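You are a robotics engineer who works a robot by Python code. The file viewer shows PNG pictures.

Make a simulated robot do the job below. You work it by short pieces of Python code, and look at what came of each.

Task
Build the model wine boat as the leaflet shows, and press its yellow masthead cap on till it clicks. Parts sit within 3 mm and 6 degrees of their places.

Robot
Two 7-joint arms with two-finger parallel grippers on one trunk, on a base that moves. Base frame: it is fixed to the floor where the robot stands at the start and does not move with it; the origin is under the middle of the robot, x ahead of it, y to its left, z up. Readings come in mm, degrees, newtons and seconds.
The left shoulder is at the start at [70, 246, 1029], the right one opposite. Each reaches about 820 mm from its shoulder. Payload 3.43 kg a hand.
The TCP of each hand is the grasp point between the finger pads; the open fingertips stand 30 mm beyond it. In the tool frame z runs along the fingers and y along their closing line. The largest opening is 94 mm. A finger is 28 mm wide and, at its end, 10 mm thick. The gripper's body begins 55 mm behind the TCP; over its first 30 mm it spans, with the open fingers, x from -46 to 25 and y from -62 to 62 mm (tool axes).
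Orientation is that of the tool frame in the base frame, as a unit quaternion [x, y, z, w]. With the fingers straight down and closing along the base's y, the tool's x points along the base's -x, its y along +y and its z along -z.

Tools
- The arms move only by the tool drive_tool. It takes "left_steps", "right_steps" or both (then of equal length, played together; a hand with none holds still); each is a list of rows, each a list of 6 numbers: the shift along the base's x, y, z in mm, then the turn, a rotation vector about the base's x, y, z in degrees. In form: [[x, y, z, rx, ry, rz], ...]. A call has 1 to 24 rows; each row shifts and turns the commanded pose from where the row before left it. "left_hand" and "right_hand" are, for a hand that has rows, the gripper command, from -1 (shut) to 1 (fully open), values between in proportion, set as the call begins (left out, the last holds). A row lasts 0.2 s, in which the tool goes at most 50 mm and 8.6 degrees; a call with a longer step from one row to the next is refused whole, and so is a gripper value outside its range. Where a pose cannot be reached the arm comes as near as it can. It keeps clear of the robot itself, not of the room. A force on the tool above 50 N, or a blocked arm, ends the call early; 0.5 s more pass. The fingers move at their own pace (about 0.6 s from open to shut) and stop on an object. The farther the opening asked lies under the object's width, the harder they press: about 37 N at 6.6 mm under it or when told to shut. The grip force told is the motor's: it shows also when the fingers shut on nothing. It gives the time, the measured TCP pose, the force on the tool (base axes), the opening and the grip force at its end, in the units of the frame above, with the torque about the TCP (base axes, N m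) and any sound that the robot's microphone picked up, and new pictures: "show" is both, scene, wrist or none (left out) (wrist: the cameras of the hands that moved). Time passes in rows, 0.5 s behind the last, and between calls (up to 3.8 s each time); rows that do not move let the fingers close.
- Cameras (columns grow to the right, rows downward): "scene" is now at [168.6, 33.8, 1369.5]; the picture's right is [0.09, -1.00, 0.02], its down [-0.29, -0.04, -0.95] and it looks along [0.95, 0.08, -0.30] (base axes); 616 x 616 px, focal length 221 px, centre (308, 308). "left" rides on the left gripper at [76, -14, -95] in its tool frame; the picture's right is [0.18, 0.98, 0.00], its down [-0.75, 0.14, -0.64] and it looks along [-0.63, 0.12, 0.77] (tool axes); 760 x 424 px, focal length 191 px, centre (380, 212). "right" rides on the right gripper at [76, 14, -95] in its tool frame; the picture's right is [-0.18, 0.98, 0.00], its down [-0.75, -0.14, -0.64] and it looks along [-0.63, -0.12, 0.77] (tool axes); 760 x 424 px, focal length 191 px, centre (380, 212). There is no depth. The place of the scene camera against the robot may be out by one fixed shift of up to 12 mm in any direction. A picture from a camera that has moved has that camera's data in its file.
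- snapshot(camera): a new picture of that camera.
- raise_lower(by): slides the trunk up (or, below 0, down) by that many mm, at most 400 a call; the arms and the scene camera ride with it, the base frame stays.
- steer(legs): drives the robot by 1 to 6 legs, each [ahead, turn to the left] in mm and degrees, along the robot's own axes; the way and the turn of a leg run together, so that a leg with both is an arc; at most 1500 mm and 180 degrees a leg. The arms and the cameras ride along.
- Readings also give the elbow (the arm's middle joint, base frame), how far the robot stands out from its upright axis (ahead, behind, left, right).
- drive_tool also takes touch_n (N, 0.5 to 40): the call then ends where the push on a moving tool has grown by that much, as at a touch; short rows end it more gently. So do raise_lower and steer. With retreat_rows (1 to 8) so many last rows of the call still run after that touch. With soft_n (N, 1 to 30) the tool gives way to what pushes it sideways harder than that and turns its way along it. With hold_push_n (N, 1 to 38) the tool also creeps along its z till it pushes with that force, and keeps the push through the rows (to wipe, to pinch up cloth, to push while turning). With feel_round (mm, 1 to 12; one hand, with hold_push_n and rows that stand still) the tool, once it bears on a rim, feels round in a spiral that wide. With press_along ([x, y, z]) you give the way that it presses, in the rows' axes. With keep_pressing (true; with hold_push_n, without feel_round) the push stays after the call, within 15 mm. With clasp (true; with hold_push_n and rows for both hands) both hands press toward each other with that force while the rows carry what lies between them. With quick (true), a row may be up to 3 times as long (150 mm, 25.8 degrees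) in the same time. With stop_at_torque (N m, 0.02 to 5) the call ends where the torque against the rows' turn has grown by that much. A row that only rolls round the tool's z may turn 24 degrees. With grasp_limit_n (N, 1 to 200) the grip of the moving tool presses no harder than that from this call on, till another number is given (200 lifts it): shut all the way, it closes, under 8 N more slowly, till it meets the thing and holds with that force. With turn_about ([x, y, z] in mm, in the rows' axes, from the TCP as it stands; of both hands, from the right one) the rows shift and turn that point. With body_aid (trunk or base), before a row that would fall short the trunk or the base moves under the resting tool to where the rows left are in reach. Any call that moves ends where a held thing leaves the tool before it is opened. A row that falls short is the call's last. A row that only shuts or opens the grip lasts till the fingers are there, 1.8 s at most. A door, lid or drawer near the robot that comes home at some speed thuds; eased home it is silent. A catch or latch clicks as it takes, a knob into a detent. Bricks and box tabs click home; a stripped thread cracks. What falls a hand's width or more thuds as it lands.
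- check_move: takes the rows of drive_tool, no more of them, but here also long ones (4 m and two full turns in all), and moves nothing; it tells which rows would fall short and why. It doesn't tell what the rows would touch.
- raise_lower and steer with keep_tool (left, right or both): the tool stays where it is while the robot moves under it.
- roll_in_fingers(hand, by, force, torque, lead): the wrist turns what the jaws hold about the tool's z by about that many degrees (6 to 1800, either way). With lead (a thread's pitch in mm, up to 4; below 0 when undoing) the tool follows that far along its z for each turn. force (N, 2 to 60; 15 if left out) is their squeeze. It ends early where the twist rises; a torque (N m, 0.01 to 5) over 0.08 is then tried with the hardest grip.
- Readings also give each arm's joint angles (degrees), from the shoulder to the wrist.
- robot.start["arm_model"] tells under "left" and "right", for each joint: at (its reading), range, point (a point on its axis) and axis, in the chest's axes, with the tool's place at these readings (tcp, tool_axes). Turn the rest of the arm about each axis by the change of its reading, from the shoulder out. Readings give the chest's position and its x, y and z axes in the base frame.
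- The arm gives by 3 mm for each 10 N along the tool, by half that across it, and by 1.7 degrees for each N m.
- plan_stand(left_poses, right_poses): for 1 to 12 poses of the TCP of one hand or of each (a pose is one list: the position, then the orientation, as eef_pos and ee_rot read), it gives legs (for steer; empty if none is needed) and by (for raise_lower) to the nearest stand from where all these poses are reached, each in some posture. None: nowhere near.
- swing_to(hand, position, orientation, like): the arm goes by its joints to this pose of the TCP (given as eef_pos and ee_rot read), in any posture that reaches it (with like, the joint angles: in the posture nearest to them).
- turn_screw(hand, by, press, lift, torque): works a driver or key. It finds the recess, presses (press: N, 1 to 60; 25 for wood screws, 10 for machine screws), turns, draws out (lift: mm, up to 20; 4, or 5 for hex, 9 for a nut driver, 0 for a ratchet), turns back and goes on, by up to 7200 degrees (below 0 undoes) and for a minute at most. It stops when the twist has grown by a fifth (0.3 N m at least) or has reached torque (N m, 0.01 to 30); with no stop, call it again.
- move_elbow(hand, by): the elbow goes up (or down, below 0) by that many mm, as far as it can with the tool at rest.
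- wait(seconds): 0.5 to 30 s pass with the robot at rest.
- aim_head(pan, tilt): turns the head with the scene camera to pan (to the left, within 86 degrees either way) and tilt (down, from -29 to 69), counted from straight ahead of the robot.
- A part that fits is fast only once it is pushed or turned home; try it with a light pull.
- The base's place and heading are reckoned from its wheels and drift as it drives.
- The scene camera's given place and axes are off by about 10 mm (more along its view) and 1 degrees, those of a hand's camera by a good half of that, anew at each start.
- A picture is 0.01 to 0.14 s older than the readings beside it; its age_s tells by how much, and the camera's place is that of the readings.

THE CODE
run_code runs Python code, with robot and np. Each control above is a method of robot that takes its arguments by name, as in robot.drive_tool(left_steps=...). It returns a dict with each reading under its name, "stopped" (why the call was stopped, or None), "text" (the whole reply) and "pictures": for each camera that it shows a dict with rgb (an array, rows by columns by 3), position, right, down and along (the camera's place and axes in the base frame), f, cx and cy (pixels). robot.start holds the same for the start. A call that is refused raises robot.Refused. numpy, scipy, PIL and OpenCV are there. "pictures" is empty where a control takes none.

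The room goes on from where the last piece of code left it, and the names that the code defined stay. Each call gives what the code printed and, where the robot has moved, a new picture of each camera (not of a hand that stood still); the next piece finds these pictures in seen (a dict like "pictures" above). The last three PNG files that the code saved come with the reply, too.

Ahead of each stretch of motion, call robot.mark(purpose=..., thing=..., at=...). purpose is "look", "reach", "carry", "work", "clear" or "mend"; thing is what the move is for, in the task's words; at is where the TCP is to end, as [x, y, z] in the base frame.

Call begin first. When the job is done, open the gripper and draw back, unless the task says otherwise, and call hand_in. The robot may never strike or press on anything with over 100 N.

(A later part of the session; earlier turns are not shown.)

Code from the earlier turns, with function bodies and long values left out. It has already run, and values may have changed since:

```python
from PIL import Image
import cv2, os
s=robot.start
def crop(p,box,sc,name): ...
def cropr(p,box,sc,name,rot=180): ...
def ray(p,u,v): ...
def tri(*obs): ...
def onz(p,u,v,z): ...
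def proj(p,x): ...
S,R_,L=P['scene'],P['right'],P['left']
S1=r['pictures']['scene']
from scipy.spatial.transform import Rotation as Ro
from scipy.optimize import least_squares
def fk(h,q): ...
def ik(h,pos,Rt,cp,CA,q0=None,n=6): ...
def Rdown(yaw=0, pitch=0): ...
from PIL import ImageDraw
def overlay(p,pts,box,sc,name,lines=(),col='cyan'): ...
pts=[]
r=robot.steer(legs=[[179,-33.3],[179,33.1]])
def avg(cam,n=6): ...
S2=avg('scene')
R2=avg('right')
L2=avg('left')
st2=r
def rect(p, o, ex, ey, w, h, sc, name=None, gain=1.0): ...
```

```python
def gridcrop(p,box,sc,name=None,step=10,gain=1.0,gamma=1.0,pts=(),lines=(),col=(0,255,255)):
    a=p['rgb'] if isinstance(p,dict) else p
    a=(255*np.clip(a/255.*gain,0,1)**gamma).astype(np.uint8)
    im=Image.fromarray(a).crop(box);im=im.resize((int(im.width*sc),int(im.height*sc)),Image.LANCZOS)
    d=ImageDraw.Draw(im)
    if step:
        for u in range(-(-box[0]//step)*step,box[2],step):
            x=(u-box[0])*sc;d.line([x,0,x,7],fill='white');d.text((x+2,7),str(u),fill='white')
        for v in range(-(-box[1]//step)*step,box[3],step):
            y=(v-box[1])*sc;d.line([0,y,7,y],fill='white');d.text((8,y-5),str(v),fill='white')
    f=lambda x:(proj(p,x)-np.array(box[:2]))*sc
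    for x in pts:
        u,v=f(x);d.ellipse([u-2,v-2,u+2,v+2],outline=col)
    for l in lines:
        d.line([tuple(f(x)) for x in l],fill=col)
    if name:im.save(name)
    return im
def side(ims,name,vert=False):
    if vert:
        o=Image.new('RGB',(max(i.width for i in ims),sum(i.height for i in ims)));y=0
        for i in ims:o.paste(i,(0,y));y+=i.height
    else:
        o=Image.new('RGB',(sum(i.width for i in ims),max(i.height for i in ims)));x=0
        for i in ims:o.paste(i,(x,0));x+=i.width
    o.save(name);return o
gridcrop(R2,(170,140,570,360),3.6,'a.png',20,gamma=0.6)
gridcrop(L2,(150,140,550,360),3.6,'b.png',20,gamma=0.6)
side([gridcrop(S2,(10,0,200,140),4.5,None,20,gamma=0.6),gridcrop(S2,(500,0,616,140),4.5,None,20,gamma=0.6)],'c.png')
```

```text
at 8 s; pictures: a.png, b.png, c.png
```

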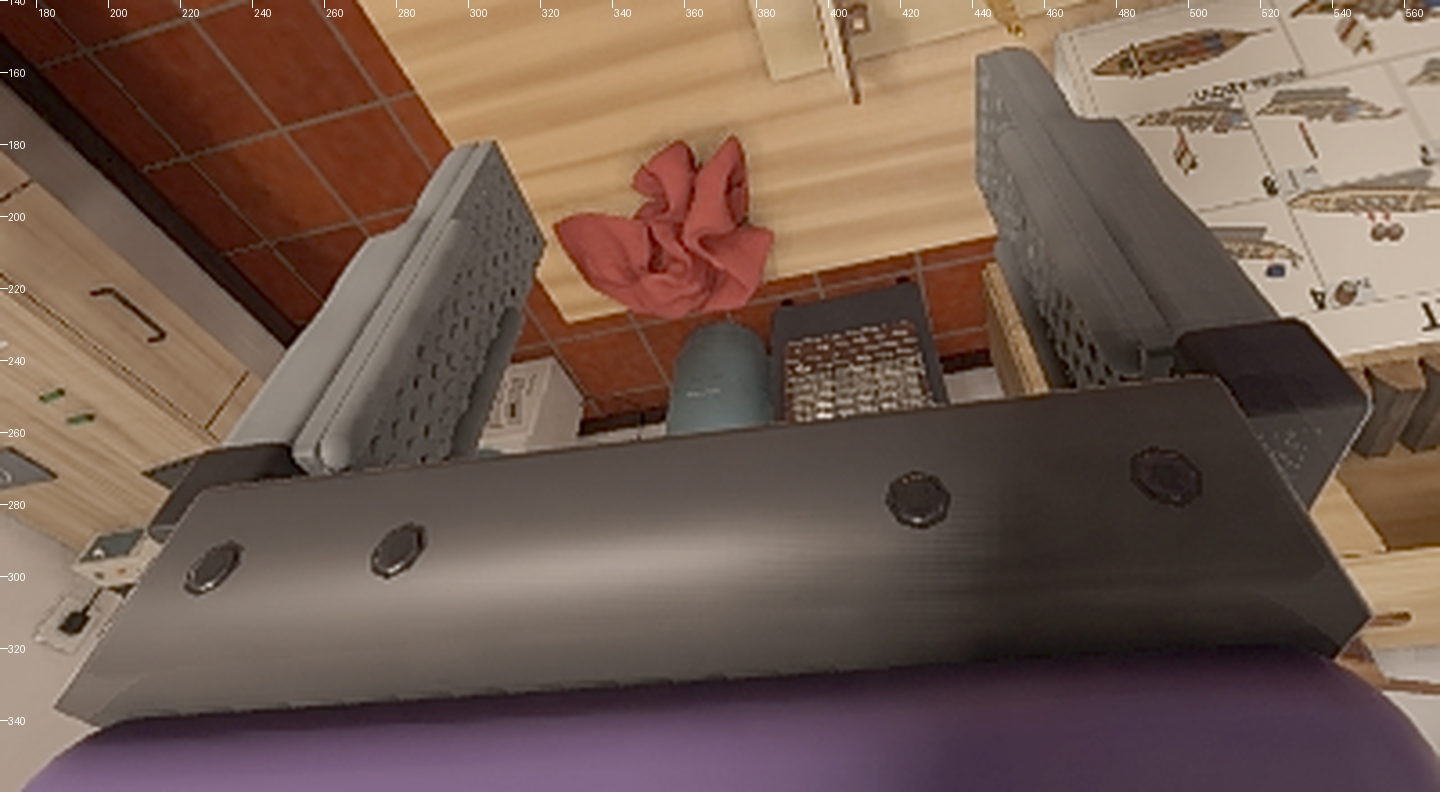

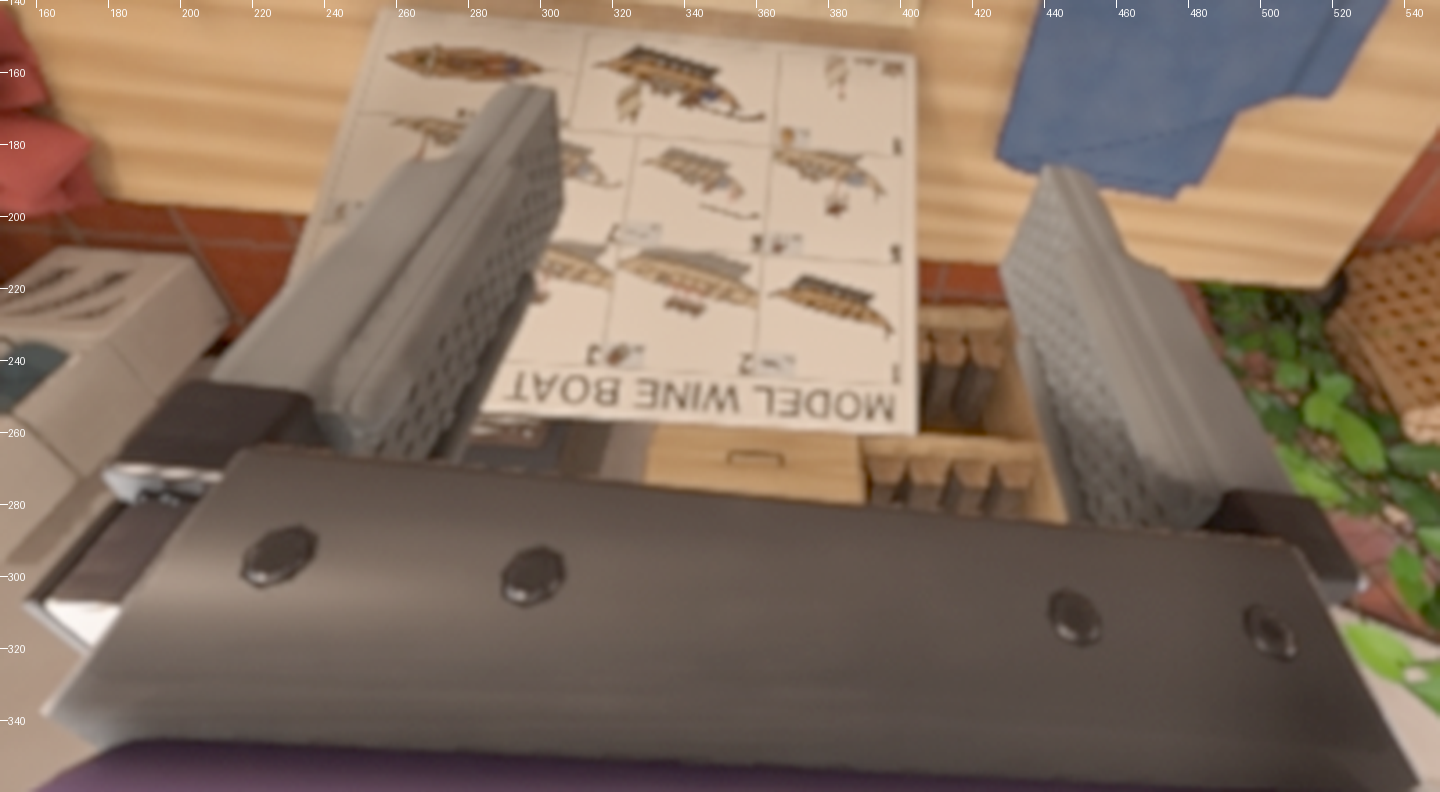

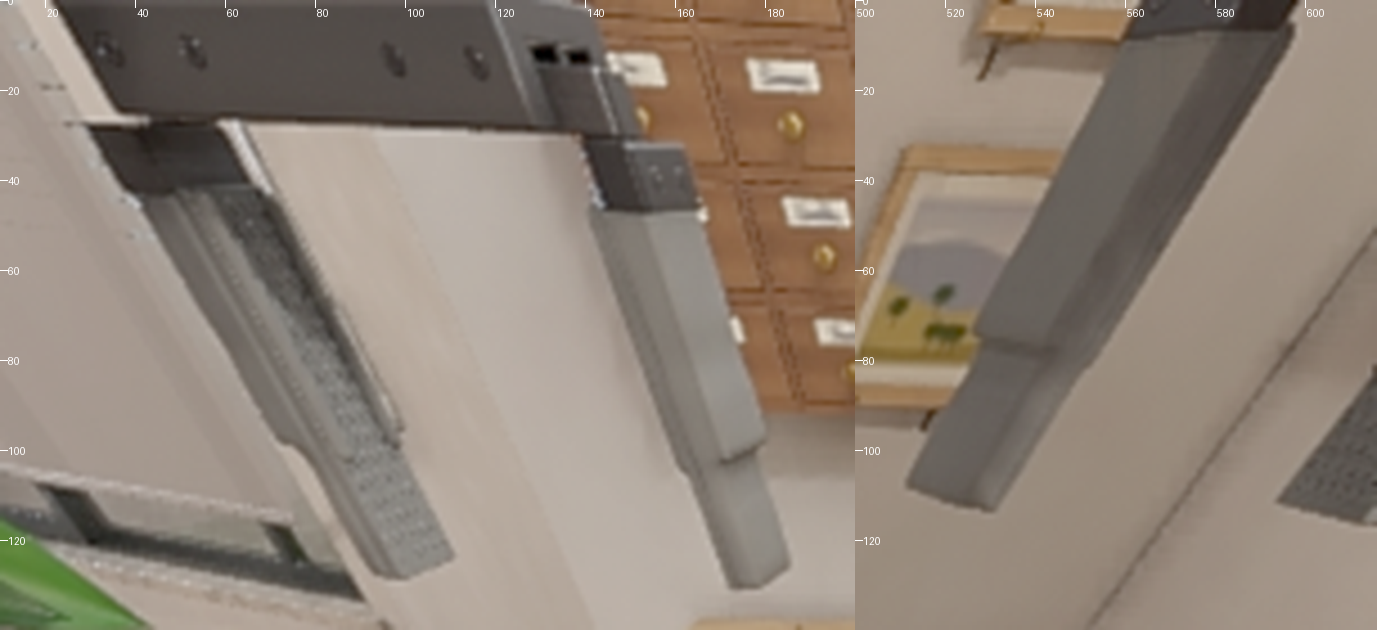

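```python
NOM={'left':(np.array([76,-14,-95.]),),'right':(np.array([76,14,-95.]),)}
def toolR(st,h): return Ro.from_quat(st[h+'_ee_rot']).as_matrix()
def camR(p): 
    M=np.array([p['right'],p['down'],p['along']]).T;U,_,V=np.linalg.svd(M);return U@V
for h,p in (('left',L2),('right',R2)):
    Rt=toolR(st2,h);print(h,Rt.T@(p['position']-np.array(st2[h+'_eef_pos'])),(Rt.T@camR(p)).T.round(4), st2[h+'_ee_rot'],st2[h+'_eef_pos'])
GO={'right':[(307.8,179.4),(321.4,206.9),(441.1,155),(441.1,190.8),(229.2,297.5),(280.6,292.8),(425,278.6),(493.9,271.9),(226.4,276.1),(508.1,244.4),(185,336.7),(551.1,311.4)],
'left':[(304.2,165),(306.7,196.9),(439.7,186.4),(427.8,214.7),(227.5,294.2),(298.1,299.7),(448.6,311.4),(503.1,315.6),(217.2,264.7),(509.2,290.3),(161.4,337.8),(544.4,357.5)]}
gridcrop(R2,(350,0,680,170),4.4,'a.png',20,gamma=0.8)
gridcrop(L2,(70,0,440,160),4,'b.png',20,gamma=0.9)
```

```text
left [ 75.57618942 -17.33788382 -96.36476212] [[ 0.1823  0.9832  0.0018]
 [-0.7523  0.1407 -0.6437]
 [-0.6331  0.116   0.7653]] [-0.005, 1.0, -0.001, 0.0] [863.9, 158.7, 1331.6]
right [ 77.47512312  12.87537562 -92.9       ] [[-1.850e-01  9.827e-01  5.000e-04]
 [-7.516e-01 -1.412e-01 -6.443e-01]
 [-6.331e-01 -1.196e-01  7.648e-01]] [-0.005, 1.0, 0.0, 0.0] [837.5, -379.7, 1369.0]
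at 8 s; pictures: a.png, b.png
```

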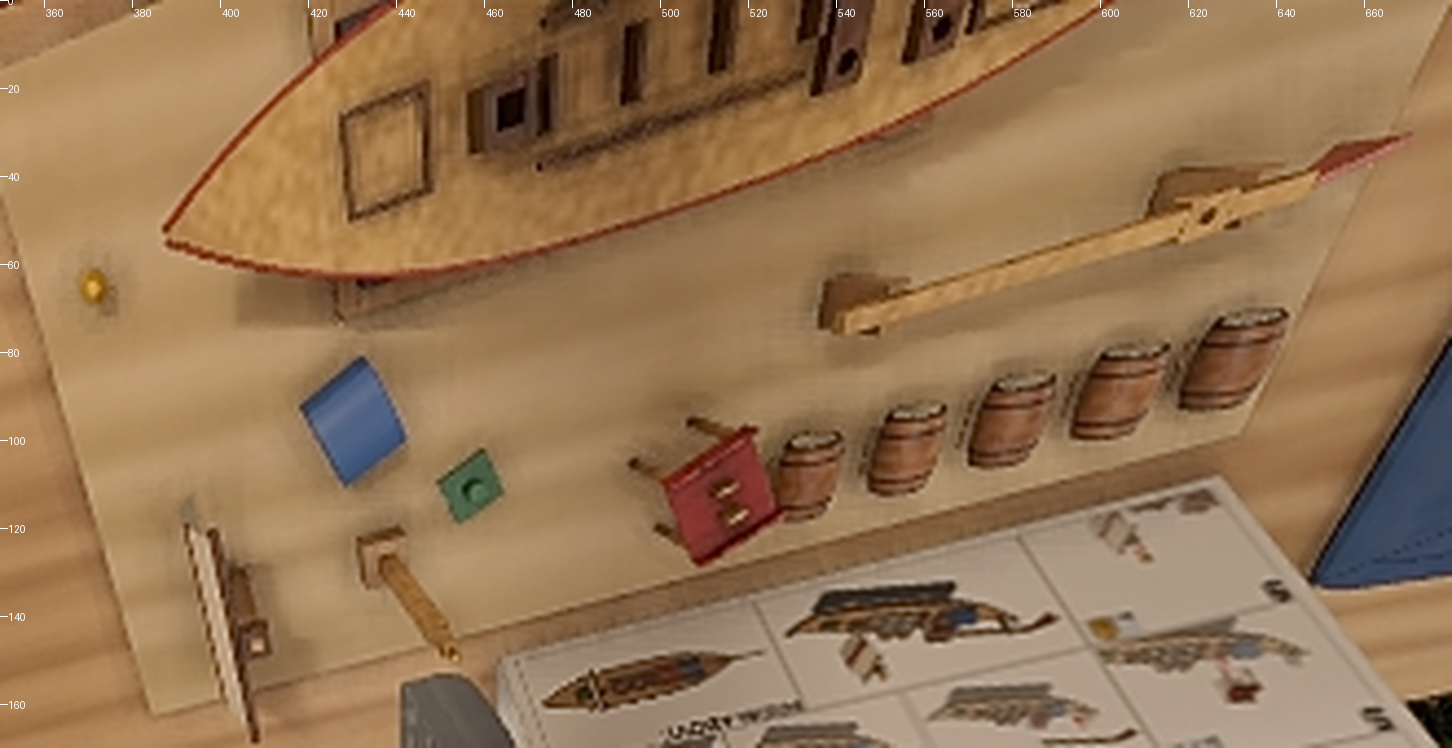

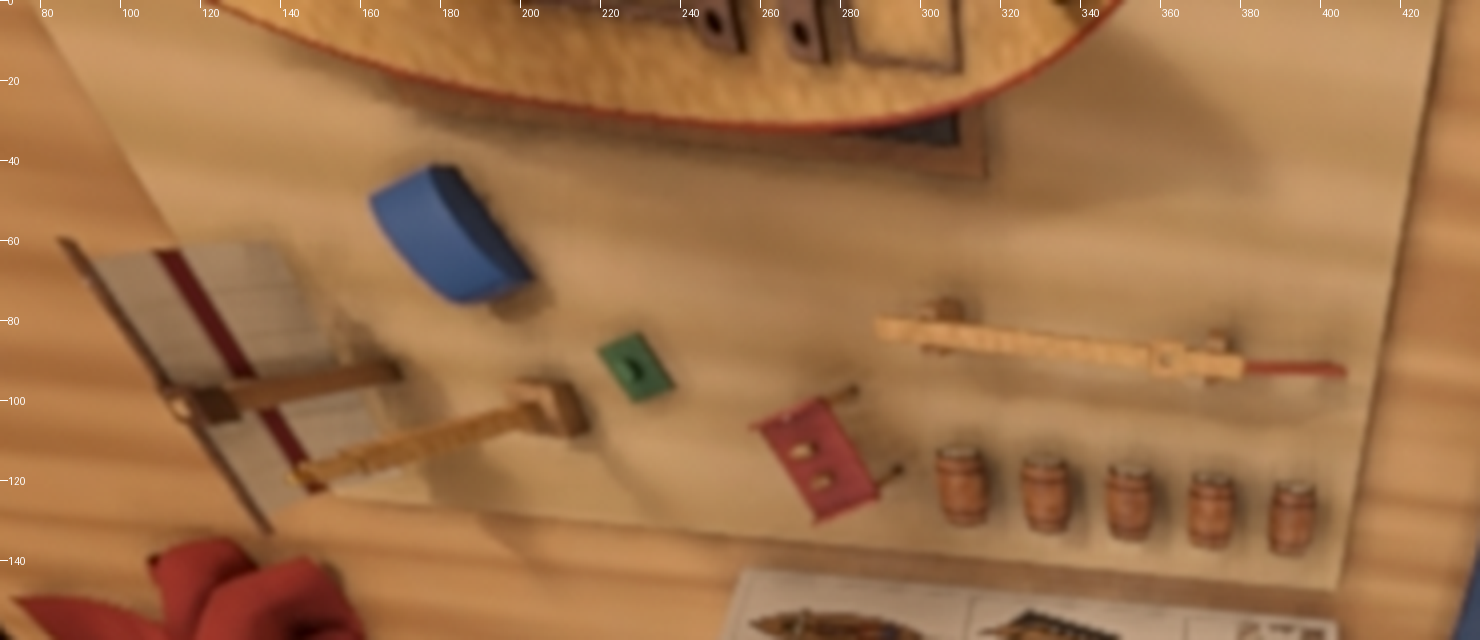

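```python
for i in range(2):
    r=robot.snapshot(camera='left');print(r['text']);print(r['pictures']['left']['position'])
for h,p in (('left',L),('right',R_)):
    Rt=toolR(s,h);print(h,Rt.T@(p['position']-np.array(s[h+'_eef_pos'])),(Rt.T@camR(p)).T.round(4))
gridcrop(S2,(185,235,325,335),10,'a.png',10,gamma=0.8)
gridcrop(S2,(310,235,450,365),8,'b.png',10,gamma=0.8)
gridcrop(S2,(215,305,435,385),6.5,'c.png',10,gamma=0.8)
```

```text
taken
[ 788.5  140.8 1428. ]
taken
[ 788.5  140.8 1428. ]
left [ 76.71801829 -14.02716424 -94.99112765] [[ 1.820e-01  9.833e-01 -3.000e-04]
 [-7.512e-01  1.389e-01 -6.453e-01]
 [-6.345e-01  1.177e-01  7.639e-01]]
right [ 77.09124601  14.8        -95.54600875] [[-0.1848  0.9828  0.0013]
 [-0.7518 -0.1405 -0.6443]
 [-0.633  -0.1201  0.7648]]
at 8 s; pictures: a.png, b.png, c.png
```

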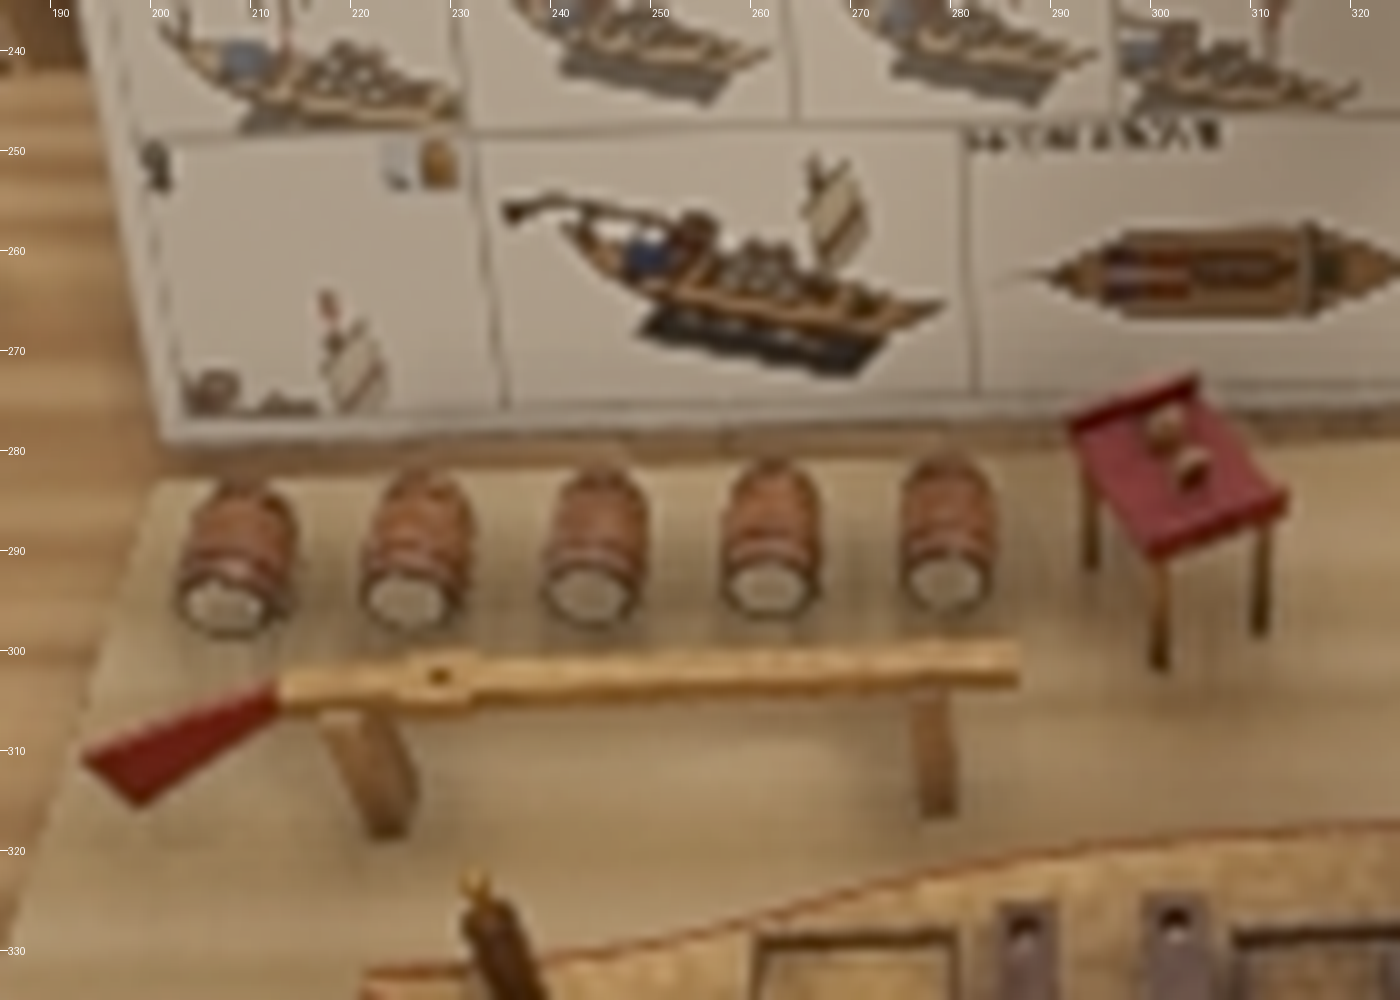

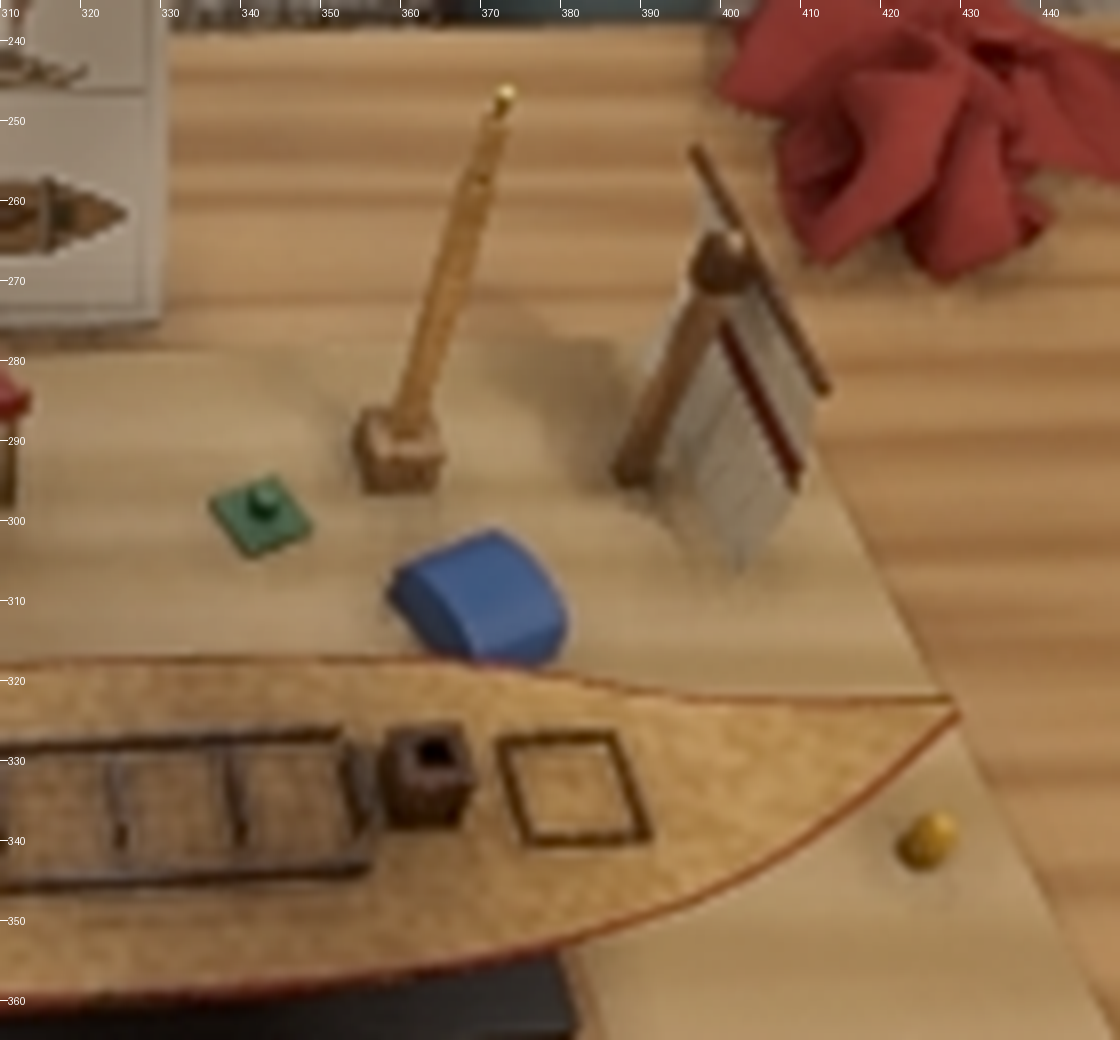

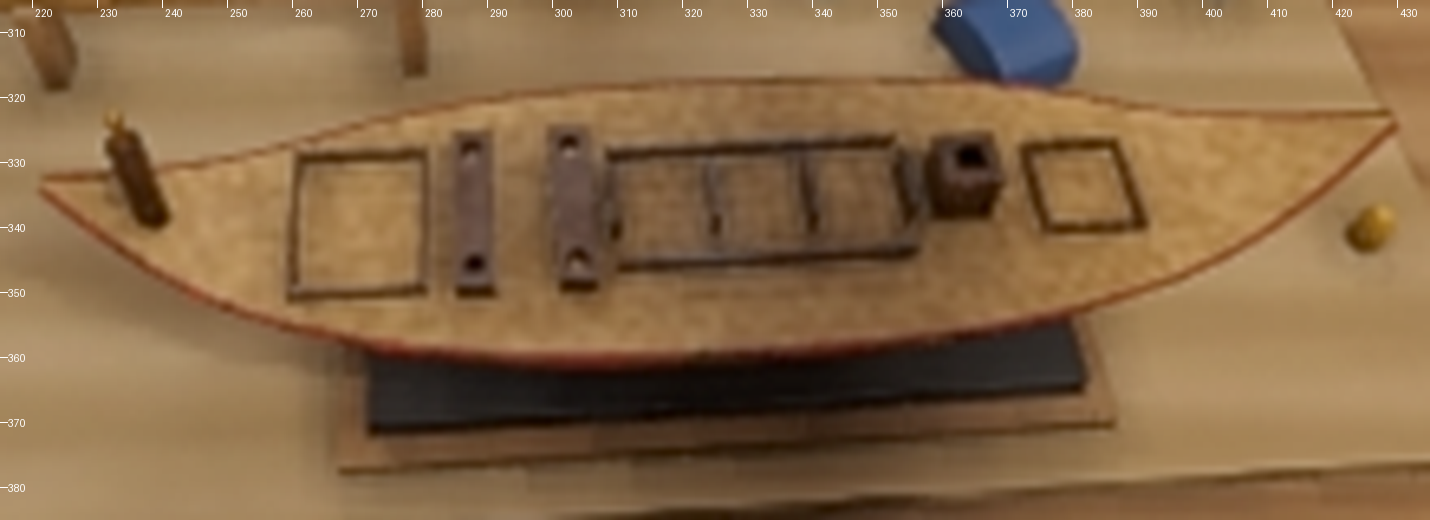

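```python
from scipy.sparse import lil_matrix
MOUNT={}
for h,sg in (('left',-1),('right',1)):
    M=np.array([[-sg*0.1836,0.983,0],[-0.7516,-sg*0.1404,-0.6445],[-0.6335,-sg*0.1185,0.7646]]).T
    U,_,V=np.linalg.svd(M);MOUNT[h]=(np.array([76.4,sg*14.3,-95.2]),U@V)
VIEWS={'S0':('scene',S,0),'R0':('right',R_,0),'L0':('left',L,0),'S1':('scene',S1,0),'S2':('scene',S2,1),'R2':('right',R2,1),'L2':('left',L2,1)}
OBS={}
def add(view,box0,sc,**kw):
    for k,v in kw.items(): OBS.setdefault(k,{})[view]=(box0[0]+v[0]/sc,box0[1]+v[1]/sc)
add('S2',(185,235),10,boardBL=(158,481),leafBL=(164,443),oarhole=(438,677),oarend=(1018,655),blade=(82,760),footF=(1160,668),footR=(1260,634),footL=(1092,570))
add('S2',(310,235),8,leafBR=(160,322),masttop=(506,92),gL=(208,503),gB=(274,476),gR=(313,525),gF=(250,557),gknob=(264,497),captop=(938,822),bow=(960,708),step=(432,750),hFB=(612,735),hFS=(499,739),hNS=(526,843),hNB=(649,840),yardF=(695,148),yardN=(826,390),sailpin=(735,240))
add('S2',(215,305),6.5,HFS=(471,149),HFB=(570,146),cFS=(298,156),stern=(40,183))
add('S2',(175,165),8,leafTL=(47,50),leafTR=(1264,57))
add('R2',(350,0),4.4,boardBL=(1242,436),leafBL=(1217,475),leafBR=(503,655),oarhole=(1208,215),oarend=(836,324),blade=(1412,135),masttop=(454,655),gF=(484,449),gL=(504,491),gB=(459,523),gR=(437,483),gknob=(476,493),captop=(93,288),bow=(164,236),HFS=(941,28),HFB=(847,62),step=(509,109),hFB=(352,217),hFS=(430,190),hNS=(426,85),hNB=(343,119),footF=(690,423),footR=(632,463),yardF=(255,741),yardN=(214,532),sailpin=(257,638))
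add('R2',(0,0),1,leafTL=(710.3,211.7))
add('L2',(70,0),4,boardBL=(1338,588),leafBL=(1338,622),leafBR=(744,567),oarhole=(1165,361),oarend=(877,327),blade=(1346,372),masttop=(293,477),gF=(638,332),gL=(676,385),gB=(636,404),gR=(597,352),gknob=(626,373),HFS=(800,32),HFB=(714,24),cFS=(958,69),footF=(857,389),footL=(901,468),yardF=(270,532),yardN=(62,241),sailpin=(181,407))
add('L2',(0,0),1,leafTL=(405,260.8))
add('S0',(240,270),5,FR=(1250,756),FL=(48,722),bow=(1075,497),stern=(305,480),leafTL=(168,66),leafTR=(628,75),masttop=(800,268),leafBR=(637,415),captop=(1091,607))
add('R0',(330,100),4,FR=(53,343),FL=(1120,78),bow=(177,503),stern=(945,345),leafBL=(925,512),leafTL=(1125,912),gknob=(402,524),captop=(132,443),step=(389,438),hNB=(288,427),hFB=(295,464),hNS=(340,416),hFS=(345,455),oarhole=(855,448),blade=(995,396))
add('L0',(40,110),4,FR=(40,72),FL=(1268,177),bow=(68,313),leafBL=(1265,567),masttop=(412,657),yardN=(248,487),hNB=(295,267),oarhole=(1078,478),blade=(1225,463),boardBL=(1262,552))
add('S1',(180,130),5,FL=(268,645),bow=(1290,378),stern=(498,388),masttop=(1058,125),leafBR=(860,347),leafBL=(322,352))
gridcrop(S2,(150,360,600,410),3,'a.png',10,gamma=0.8)
gridcrop(R2,(200,0,380,100),5,'b.png',10,gamma=0.8)
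```

```text
at 8 s; pictures: a.png, b.png
```

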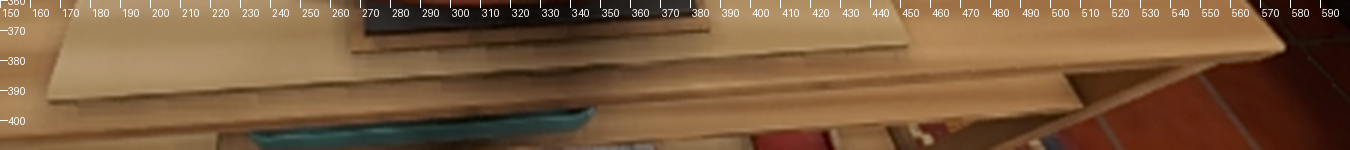

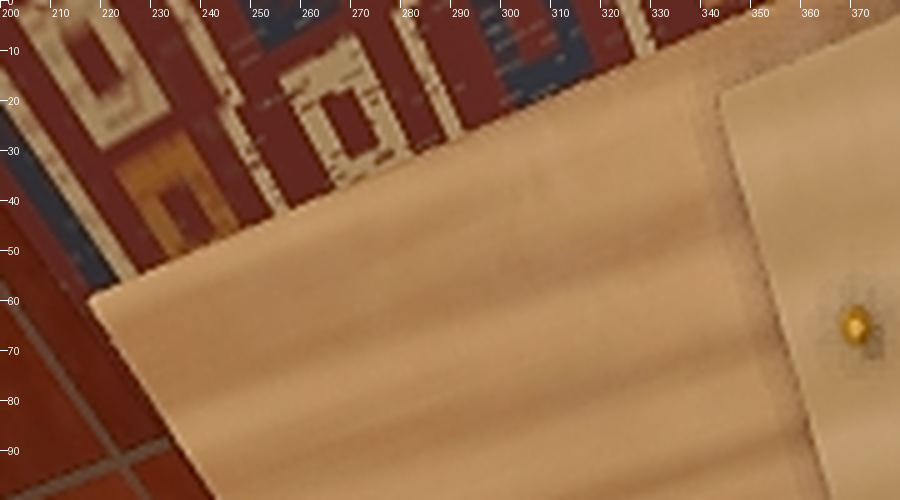

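```python
add('S2',(150,360),3,FL=(48,99),FR=(908,44),tabFR=(1285,48))
add('R2',(200,0),5,FR=(720,95),tabFR=(87,299))
add('S0',(0,0),1,tabFR=(614.5,433.5));add('S1',(0,0),1,tabFR=(555,256.5));add('R0',(0,0),1,tabFR=(249,202))
CAMS=['scene','left','right']
GOBS={h:[(i,94,uv) for i,uv in enumerate(GO[h])] for h in GO}
def gpts(g,w=94):
    wt,zt,xs,zs,y1,y2,xb,yb,zb,xb2,yb2,zb2=g
    return np.array([[wt,-w/2,zt],[-wt,-w/2,zt],[wt,w/2,zt],[-wt,w/2,zt],[xs,-y2,zs],[xs,-y1,zs],[xs,y1,zs],[xs,y2,zs],[xb,-yb,zb],[xb,yb,zb],[xb2,-yb2,zb2],[xb2,yb2,zb2]])
G0=np.array([11,30,22,-63,22,40,22,50,-55,22,50,-75.])
GS=np.array([5,0.7,10,10,10,10,10,10,3,10,10,10.])
CAL={'d':np.zeros((3,6)),'sh':np.zeros(3),'e0':np.zeros(3),'g':G0.copy(),'v':{}}
SAMEZ=[['FR','FL','boardBL'],['hNB','hFB'],['hNS','hFS'],['HFS','HFB'],['yardF','yardN']]
def campose(cam,p,ep,C,vn=None):
    d=C['d'][CAMS.index(cam)];Rg=camR(p);o=np.array(p['position'],float)+Rg@d[:3];Rm=Rg@Ro.from_rotvec(np.radians(d[3:])).as_matrix()
    if cam=='scene':o=o+C['sh']
    if vn is not None and vn in C['v']:
        o=o+C['v'][vn][:3];Rm=Ro.from_rotvec(np.radians(C['v'][vn][3:])).as_matrix()@Rm
    if ep==0:
        Rz=Ro.from_euler('z',C['e0'][2],degrees=True).as_matrix();o=Rz@o+np.r_[C['e0'][:2],0];Rm=Rz@Rm
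    return o,Rm
def cal(cam,p,ep=1,vn=None):
    o,Rm=campose(cam,p,ep,CAL,vn);q=dict(p);q.update(position=o,right=Rm[:,0],down=Rm[:,1],along=Rm[:,2]);return q
def V(n): return cal(*VIEWS[n],n)
def toolcam(h,C=None):
    C=C or CAL;d=C['d'][CAMS.index(h)];t,M=MOUNT[h];return t+M@d[:3],M@Ro.from_rotvec(np.radians(d[3:])).as_matrix()
PT={}
def bundle(verbose=True,extra=None):
    names=[k for k in OBS if len(OBS[k])>=2];vns=list(VIEWS)
    X0=np.array([PT[k] if k in PT else tri(*[(V(v),*uv) for v,uv in OBS[k].items()])[0] for k in names])
    byv={v:([i for i,k in enumerate(names) if v in OBS[k]],np.array([OBS[k][v] for k in names if v in OBS[k]])) for v in vns}
    vns=[v for v in vns if len(byv[v][0])];nv=len(vns)
    def unpack(x):
        C={'d':x[:18].reshape(3,6),'sh':x[18:21],'e0':x[21:24],'g':x[24:36],'v':{v:x[36+6*i:42+6*i] for i,v in enumerate(vns)}}
        return C,x[36+6*nv:].reshape(-1,3)
    def res(x,det=False):
        C,X=unpack(x);out=[];D={}
        for v in vns:
            cam,p,ep=VIEWS[v];o,Rm=campose(cam,p,ep,C,v);idx,uv=byv[v]
            Y=(X[idx]-o)@Rm;e=np.c_[p['cx']+p['f']*Y[:,0]/Y[:,2],p['cy']+p['f']*Y[:,1]/Y[:,2]]-uv
            out.append(e.ravel()/0.5);D[v]=dict(zip([names[i] for i in idx],e))
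            out.append(C['v'][v]/np.array([.5,.5,.5,.1,.1,.1]))
        for h in GOBS:
            o,Rm=toolcam(h,C);Y=(np.array([gpts(C['g'],w)[i] for i,w,_ in GOBS[h]])-o)@Rm
            e=np.c_[380+191*Y[:,0]/Y[:,2],212+191*Y[:,1]/Y[:,2]]-np.array([uv for _,_,uv in GOBS[h]])
            out.append(e.ravel()/0.6);D['grip'+h]=dict(enumerate(e))
        out.append((C['d']/np.array([[8,8,10,1,1,1],[5,5,6,.7,.7,.7],[5,5,6,.7,.7,.7]])).ravel())
        out+= [C['sh']/6,C['e0']/np.array([8,8,1]),(C['g']-G0)/GS]
        for grp in SAMEZ:
            z=np.array([X[names.index(k),2] for k in grp if k in names])
            if len(z)>1: out.append((z-z.mean())/0.4)
        if extra: out.append(extra(dict(zip(names,X))))
        return D if det else np.concatenate(out)
    x0=np.r_[CAL['d'].ravel(),CAL['sh'],CAL['e0'],CAL['g'],np.concatenate([CAL['v'].get(v,np.zeros(6)) for v in vns]),X0.ravel()]
    o=least_squares(res,x0,loss='soft_l1',f_scale=2,x_scale='jac',max_nfev=30)
    C,X=unpack(o.x);CAL.update(C);PT.update(dict(zip(names,X)))
    sd=np.sqrt(np.diag(np.linalg.pinv(o.jac.T@o.jac)));Cs,Xs=unpack(sd)
    if verbose:
        np.set_printoptions(suppress=True,precision=2,linewidth=150)
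        print('d',C['d'],'\nsd',Cs['d'],'\nsh',C['sh'],'e0',C['e0'],'g',C['g'])
        for v,e in res(o.x,True).items():
            a=np.array(list(e.values()));print(v,'rms %.2f'%np.sqrt((a**2).mean()),{k:x.round(1).tolist() for k,x in e.items() if np.abs(x).max()>1.2},C['v'].get(v,''))
        for k,x,sx in zip(names,X,Xs):print(k,x.round(1),sx.round(1))
bundle()
```

```text
d [[ 3.91  5.14 11.88 -0.82  0.06 -0.68]
 [ 5.59 -5.48  6.4   0.41  0.03  0.51]
 [ 4.8  -0.76  5.88 -0.05 -0.59  0.08]] 
sd [[5.06 2.76 2.87 0.17 0.13 0.11]
 [0.23 0.63 0.7  0.18 0.11 0.08]
 [0.35 0.62 0.71 0.16 0.12 0.08]] 
sh [-3.09 -2.64 -9.38] e0 [-3.01 -0.49  0.32] g [ 13.31  29.63  24.33 -62.61  21.14  38.51  23.43  46.32 -53.88  23.4   46.18 -72.42]
S0 rms 0.28 {} [-0.05  0.01  0.03  0.04 -0.01  0.  ]
R0 rms 0.50 {'leafTL': [-0.3, -1.3]} [ 0.15  0.07  0.09 -0.06 -0.    0.04]
L0 rms 0.38 {} [ 0.04 -0.17 -0.05 -0.03  0.02 -0.04]
S1 rms 0.28 {} [-0.15  0.08  0.03 -0.    0.02 -0.  ]
S2 rms 0.29 {} [ 0.18 -0.11 -0.11 -0.03  0.01  0.02]
R2 rms 0.31 {'sailpin': [0.2, 1.2]} [-0.05 -0.05  0.14 -0.03 -0.04 -0.04]
L2 rms 0.26 {} [-0.12  0.16 -0.14  0.11  0.02 -0.03]
gripright rms 0.43 {3: [-0.2, -1.7]} 
gripleft rms 0.37 {} 
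boardBL [976.  255.6 884.6] [2.1 1.7 2.1]
leafBL [1000.5  261.3  880.1] [2.1 1.8 2.6]
oarhole [851.7 120.9 942.4] [1.5 1.1 2. ]
oarend [866.1 -29.  939.4] [1.5 1.  2.2]
blade [841.4 219.5 917.9] [1.7 1.4 2.2]
footF [910.  -63.9 887. ] [1.7 1.1 2.5]
footR [926.4 -93.  886.3] [2.1 1.5 3.4]
footL [949.4 -41.4 887.1] [2.2 1.4 3.5]
leafBR [1036.8 -156.7  881.3] [2.1 1.2 2.7]
masttop [ 950.1 -241.4 1058.6] [1.3 1.  1.8]
gL [ 926.7 -168.2  890.7] [1.7 1.1 2.5]
gB [ 940.9 -194.   891.3] [1.7 1.1 2.6]
gR [ 916.2 -207.7  891.3] [1.7 1.2 2.6]
gF [ 901.8 -182.   890.3] [1.7 1.1 2.5]
gknob [ 922.1 -188.5  899.7] [1.7 1.1 2.4]
captop [ 785.2 -392.   906.3] [1.7 1.3 2.5]
bow [ 769.5 -354.2  992.3] [1.3 1.  1.8]
step [ 756.7 -209.4  976.7] [1.4 1.  2.5]
hFB [ 779.4 -270.   958.6] [1.4 1.  1.9]
hFS [ 776.6 -235.9  959. ] [1.4 1.  2. ]
hNS [ 742.4 -238.2  958.9] [1.4 1.  2. ]
hNB [ 746.1 -272.9  958.6] [1.4 0.9 1.8]
yardF [1011.1 -336.8  996. ] [1.7 1.3 2.1]
yardN [ 889.2 -349.   996.2] [1.4 1.2 2. ]
sailpin [ 947.9 -331.6 1005.2] [1.6 1.3 2.2]
HFS [763.7 -39.1 965.2] [1.4 0.9 1.7]
HFB [767.3 -72.8 965.2] [1.3 0.9 1.7]
cFS [762.1  22.3 959.7] [1.4 1.1 2.3]
stern [725.9  93.2 993.4] [1.9 1.6 2.2]
leafTL [1150.3  276.2 1142.3] [2.4 1.9 2.1]
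leafTR [1168.5 -142.3 1147.7] [18.6  2.6  6.2]
FR [ 698.3 -433.5  884.4] [1.6 1.3 2.1]
FL [637.8 221.7 884.5] [1.7 1.8 2.1]
tabFR [ 708.  -754.7  873.8] [2.  2.7 2.7]
at 8 s; pictures: none, as the robot has not moved
```

```python
A=np.radians(5.4);EX=np.array([np.cos(A),np.sin(A),0]);EY=np.array([-np.sin(A),np.cos(A),0]);EZ=np.array([0,0,1.])
O=(PT['bow']+PT['stern'])/2;O[2]=0
def W(a,b,z): return O+a*EX+b*EY+z*EZ
def B(x): d=np.array(x)-O;return np.array([d@EX,d@EY,d[2]]).round(1)
for k in PT:print(k,B(PT[k]))
def top(p,z,a0,a1,b0,b1,sc,step=10,gamma=0.8,pts=(),lines=()):
    # up = +a (away), left = +b
    im=rect(p,W(a1,b1,z),-EY,-EX,b1-b0,a1-a0,sc)
    im=Image.fromarray((255*(im/255.)**gamma).astype(np.uint8));d=ImageDraw.Draw(im)
    for b in range(int(np.ceil(b0/step)*step),int(b1),step):
        x=(b1-b)*sc;d.line([x,0,x,7],fill='white');d.text((x+2,7),str(b),fill='white')
    for a in range(int(np.ceil(a0/step)*step),int(a1),step):
        y=(a1-a)*sc;d.line([0,y,7,y],fill='white');d.text((8,y-5),str(a),fill='white')
    for a,b in pts:
        x,y=(b1-b)*sc,(a1-a)*sc;d.ellipse([x-2,y-2,x+2,y+2],outline='cyan')
    for l in lines: d.line([((b1-b)*sc,(a1-a)*sc) for a,b in l],fill='cyan')
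    return im
side([top(V(v),959,-50,50,-160,170,4.2) for v in ['S2','R2']],'a.png',True)
side([top(V(v),899,130,270,60,380,4) for v in ['S2','R2','L2']],'b.png',True)
```

```text
boardBL [263.7 362.8 884.6]
leafBL [288.6 366.3 880.1]
oarhole [127.2 240.5 942.4]
oarend [127.4  89.8 939.4]
blade [126.2 339.6 917.9]
footF [167.9  51.  887. ]
footR [181.5  20.5 886.3]
footL [209.2  69.7 887.1]
leafBR [285.4 -53.3 881.3]
masttop [ 191.1 -129.5 1058.6]
gL [174.6 -54.4 890.7]
gB [186.4 -81.4 891.3]
gR [160.5 -92.7 891.3]
gF [148.6 -65.8 890.3]
gknob [168.2 -74.2 899.7]
captop [  12.8 -263.9  906.3]
bow [   0.7 -224.7  992.3]
step [  1.5 -79.4 976.7]
hFB [  18.5 -141.9  958.6]
hFS [  18.8 -107.7  959. ]
hNS [ -15.4 -106.7  958.9]
hNB [ -14.9 -141.7  958.6]
yardF [ 242.9 -230.2  996. ]
yardN [ 120.4 -230.9  996.2]
sailpin [ 180.4 -219.1 1005.2]
HFS [ 24.6  89.4 965.2]
HFB [ 25.   55.6 965.2]
cFS [ 28.8 150.7 959.7]
stern [ -0.7 224.7 993.4]
leafTL [ 439.1  367.  1142.3]
leafTR [ 417.8  -51.3 1147.7]
FR [ -77.6 -297.1  884.4]
FL [-76.2 361.  884.5]
tabFR [ -98.2 -617.8  873.8]
at 8 s; pictures: a.png, b.png
```

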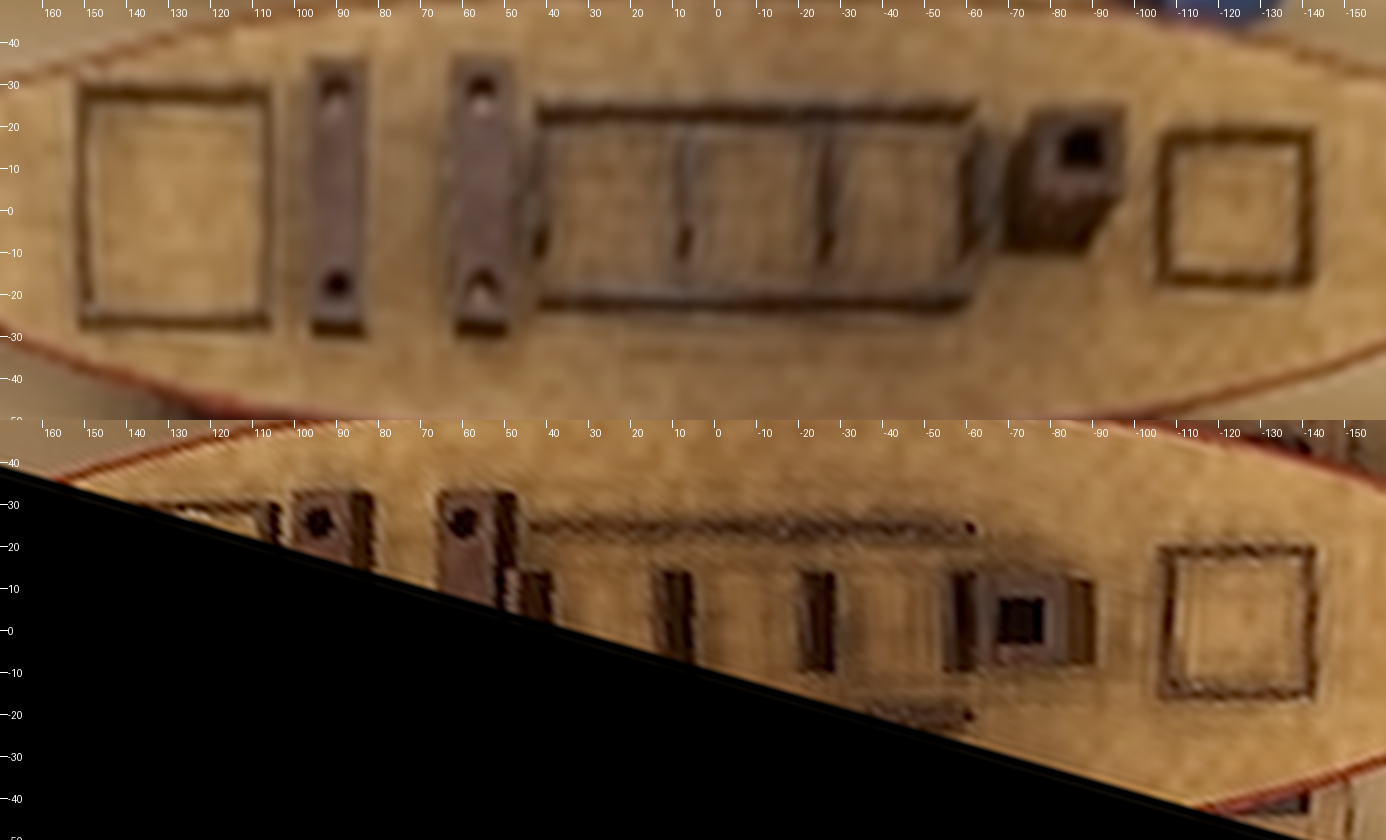

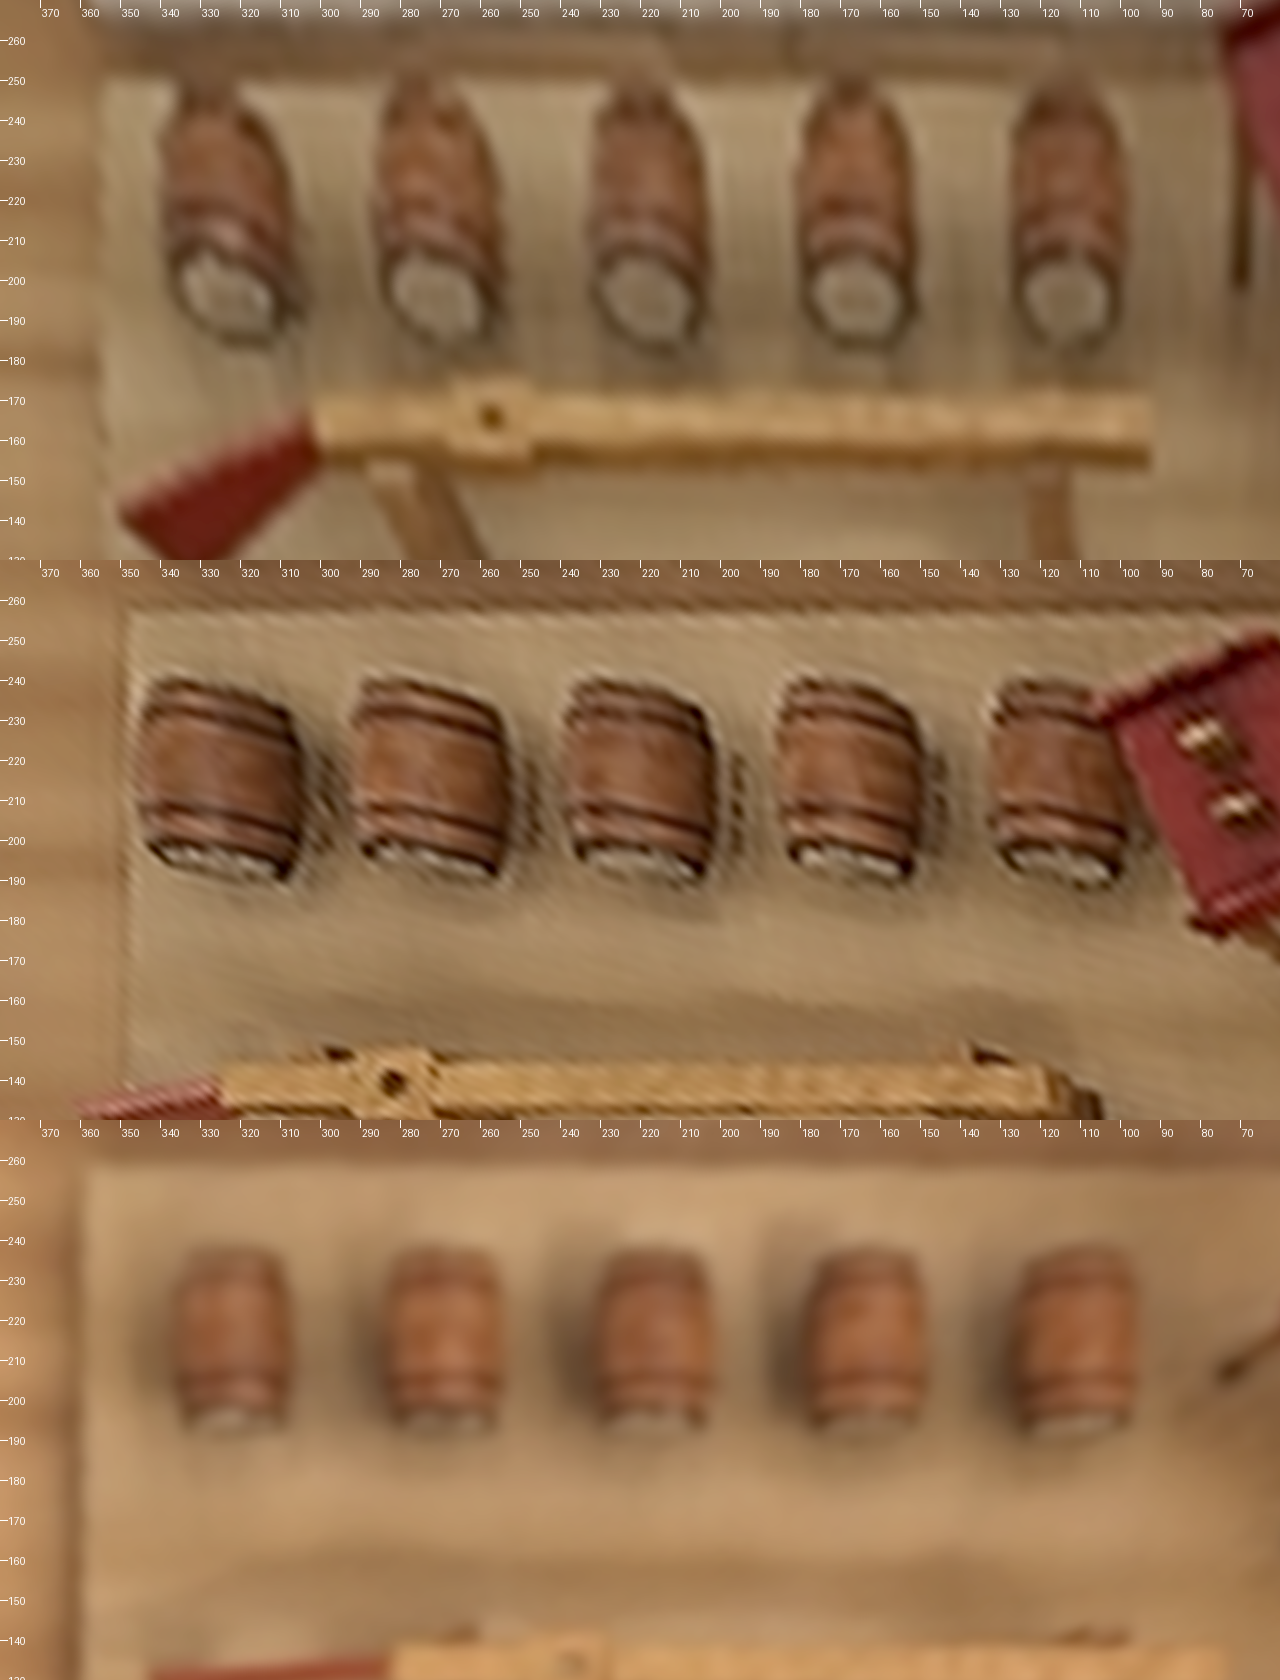

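```python
from scipy.spatial.transform import Slerp
ST=dict(st2);YAW=5.4
def pose(h): return np.array(ST[h+'_eef_pos'],float),Ro.from_quat(ST[h+'_ee_rot'])
def RD(yaw,pitch=0): return Ro.from_matrix(Rdown(YAW+yaw,pitch))
def mkrows(p0,R0,wps,vmax=38,wmax=7.5,rad=35,acc=14,vend=0):
    # wps: list of (pos,Rot or None); corners rounded, eased start and end
    Ps=[np.array(p0,float)];Rs=[R0]
    for p,Rr in wps: Ps.append(np.array(p,float));Rs.append(Rr if Rr is not None else Rs[-1])
    L_=[max(np.linalg.norm(Ps[i+1]-Ps[i]),np.degrees((Rs[i+1]*Rs[i].inv()).magnitude())*vmax/wmax,1e-3) for i in range(len(Ps)-1)]
    cs=np.r_[0,np.cumsum(L_)];Ps=np.array(Ps);sl=Slerp(cs,Ro.concatenate(Rs));T=cs[-1]
    lin=lambda t:np.array([np.interp(t,cs,Ps[:,k]) for k in range(3)])
    def at(t):
        for i in range(1,len(cs)-1):
            r=min(rad,L_[i-1]/2,L_[i]/2)
            if abs(t-cs[i])<r:
                u=(t-cs[i]+r)/(2*r);return (1-u)**2*lin(cs[i]-r)+2*u*(1-u)*Ps[i]+u*u*lin(cs[i]+r)
        return lin(t)
    n=1
    while True:
        v=np.array([min(vmax,acc*(i+1),acc*(n-i)+vend) for i in range(n)],float)
        if v.sum()>=T:break
        n+=1
    ts=np.minimum(np.cumsum(v*T/v.sum()),T);rows=[];pp,Rp=Ps[0],R0
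    for t in ts:
        p,Rr=at(t),sl(t);rows.append([round(float(x),3) for x in np.r_[p-pp,np.degrees((Rr*Rp.inv()).as_rotvec())]]);pp,Rp=p,Rr
    return rows
def gcmd(w): return float(np.clip(w/47-1,-1,1))
def report(h,r):
    p,Rr=pose(h);M=Rr.as_matrix()
    print(h,'t',r['time_s'],'stop',r['stopped'],'B',B(p),'yaw %.1f'%(np.degrees(np.arctan2(-M[1,0],-M[0,0]))-YAW),'tilt',np.degrees([M[:,2]@EX,M[:,2]@EY]).round(1),'w',r[h+'_gripper_width'],'gf',r[h+'_finger_force'],'F',r[h+'_wrist_force'],'T',r[h+'_wrist_torque'],'q',r[h+'_joint angles'])
    known=('time_s','left_','right_','trunk','robot x','stands','chest','head pan')
    for l in r['text'].split('\n'):
        if not l.startswith(known) or 'mean' in l: print('   ',l)
def drive(h,rows,w=None,**kw):
    global ST
    a={h+'_steps':rows}
    if w is not None:a[h+'_hand']=gcmd(w)
    r=robot.drive_tool(**a,**kw);ST=r;report(h,r);return r
def go(h,wps,w=None,still=0,vmax=38,wmax=7.5,rad=35,acc=14,**kw):
    rows=mkrows(*pose(h),wps,vmax,wmax,rad,acc)+[[0]*6]*still
    assert len(rows)<=24,len(rows)
    return drive(h,rows,w,**kw)
def chk(h,wps,**kw):
    rows=mkrows(*pose(h),wps,**kw);print(len(rows),robot.check_move(**{h+'_steps':rows[:24]})['text'])
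def view(name,cam,n=4):
    VIEWS[name]=(cam,avg(cam,n),1);return V(name)
BARB=[322.5,270,217.3,165,112.5]
chk('left',[(W(200,322,1060),RD(-90)),(W(216,322.5,922),None)])
print(robot.check_move(left_steps=[list(W(216,112,922)-pose('left')[0])+[0,0,-85],list(W(216,112,1030)-W(216,112,922))+[0,0,0],list(W(1,-43,1030)-W(216,112,1030))+[0,0,0]])['text'])
```

```text
17 every row is in reach
every row is in reach
at 8 s; pictures: scene
```

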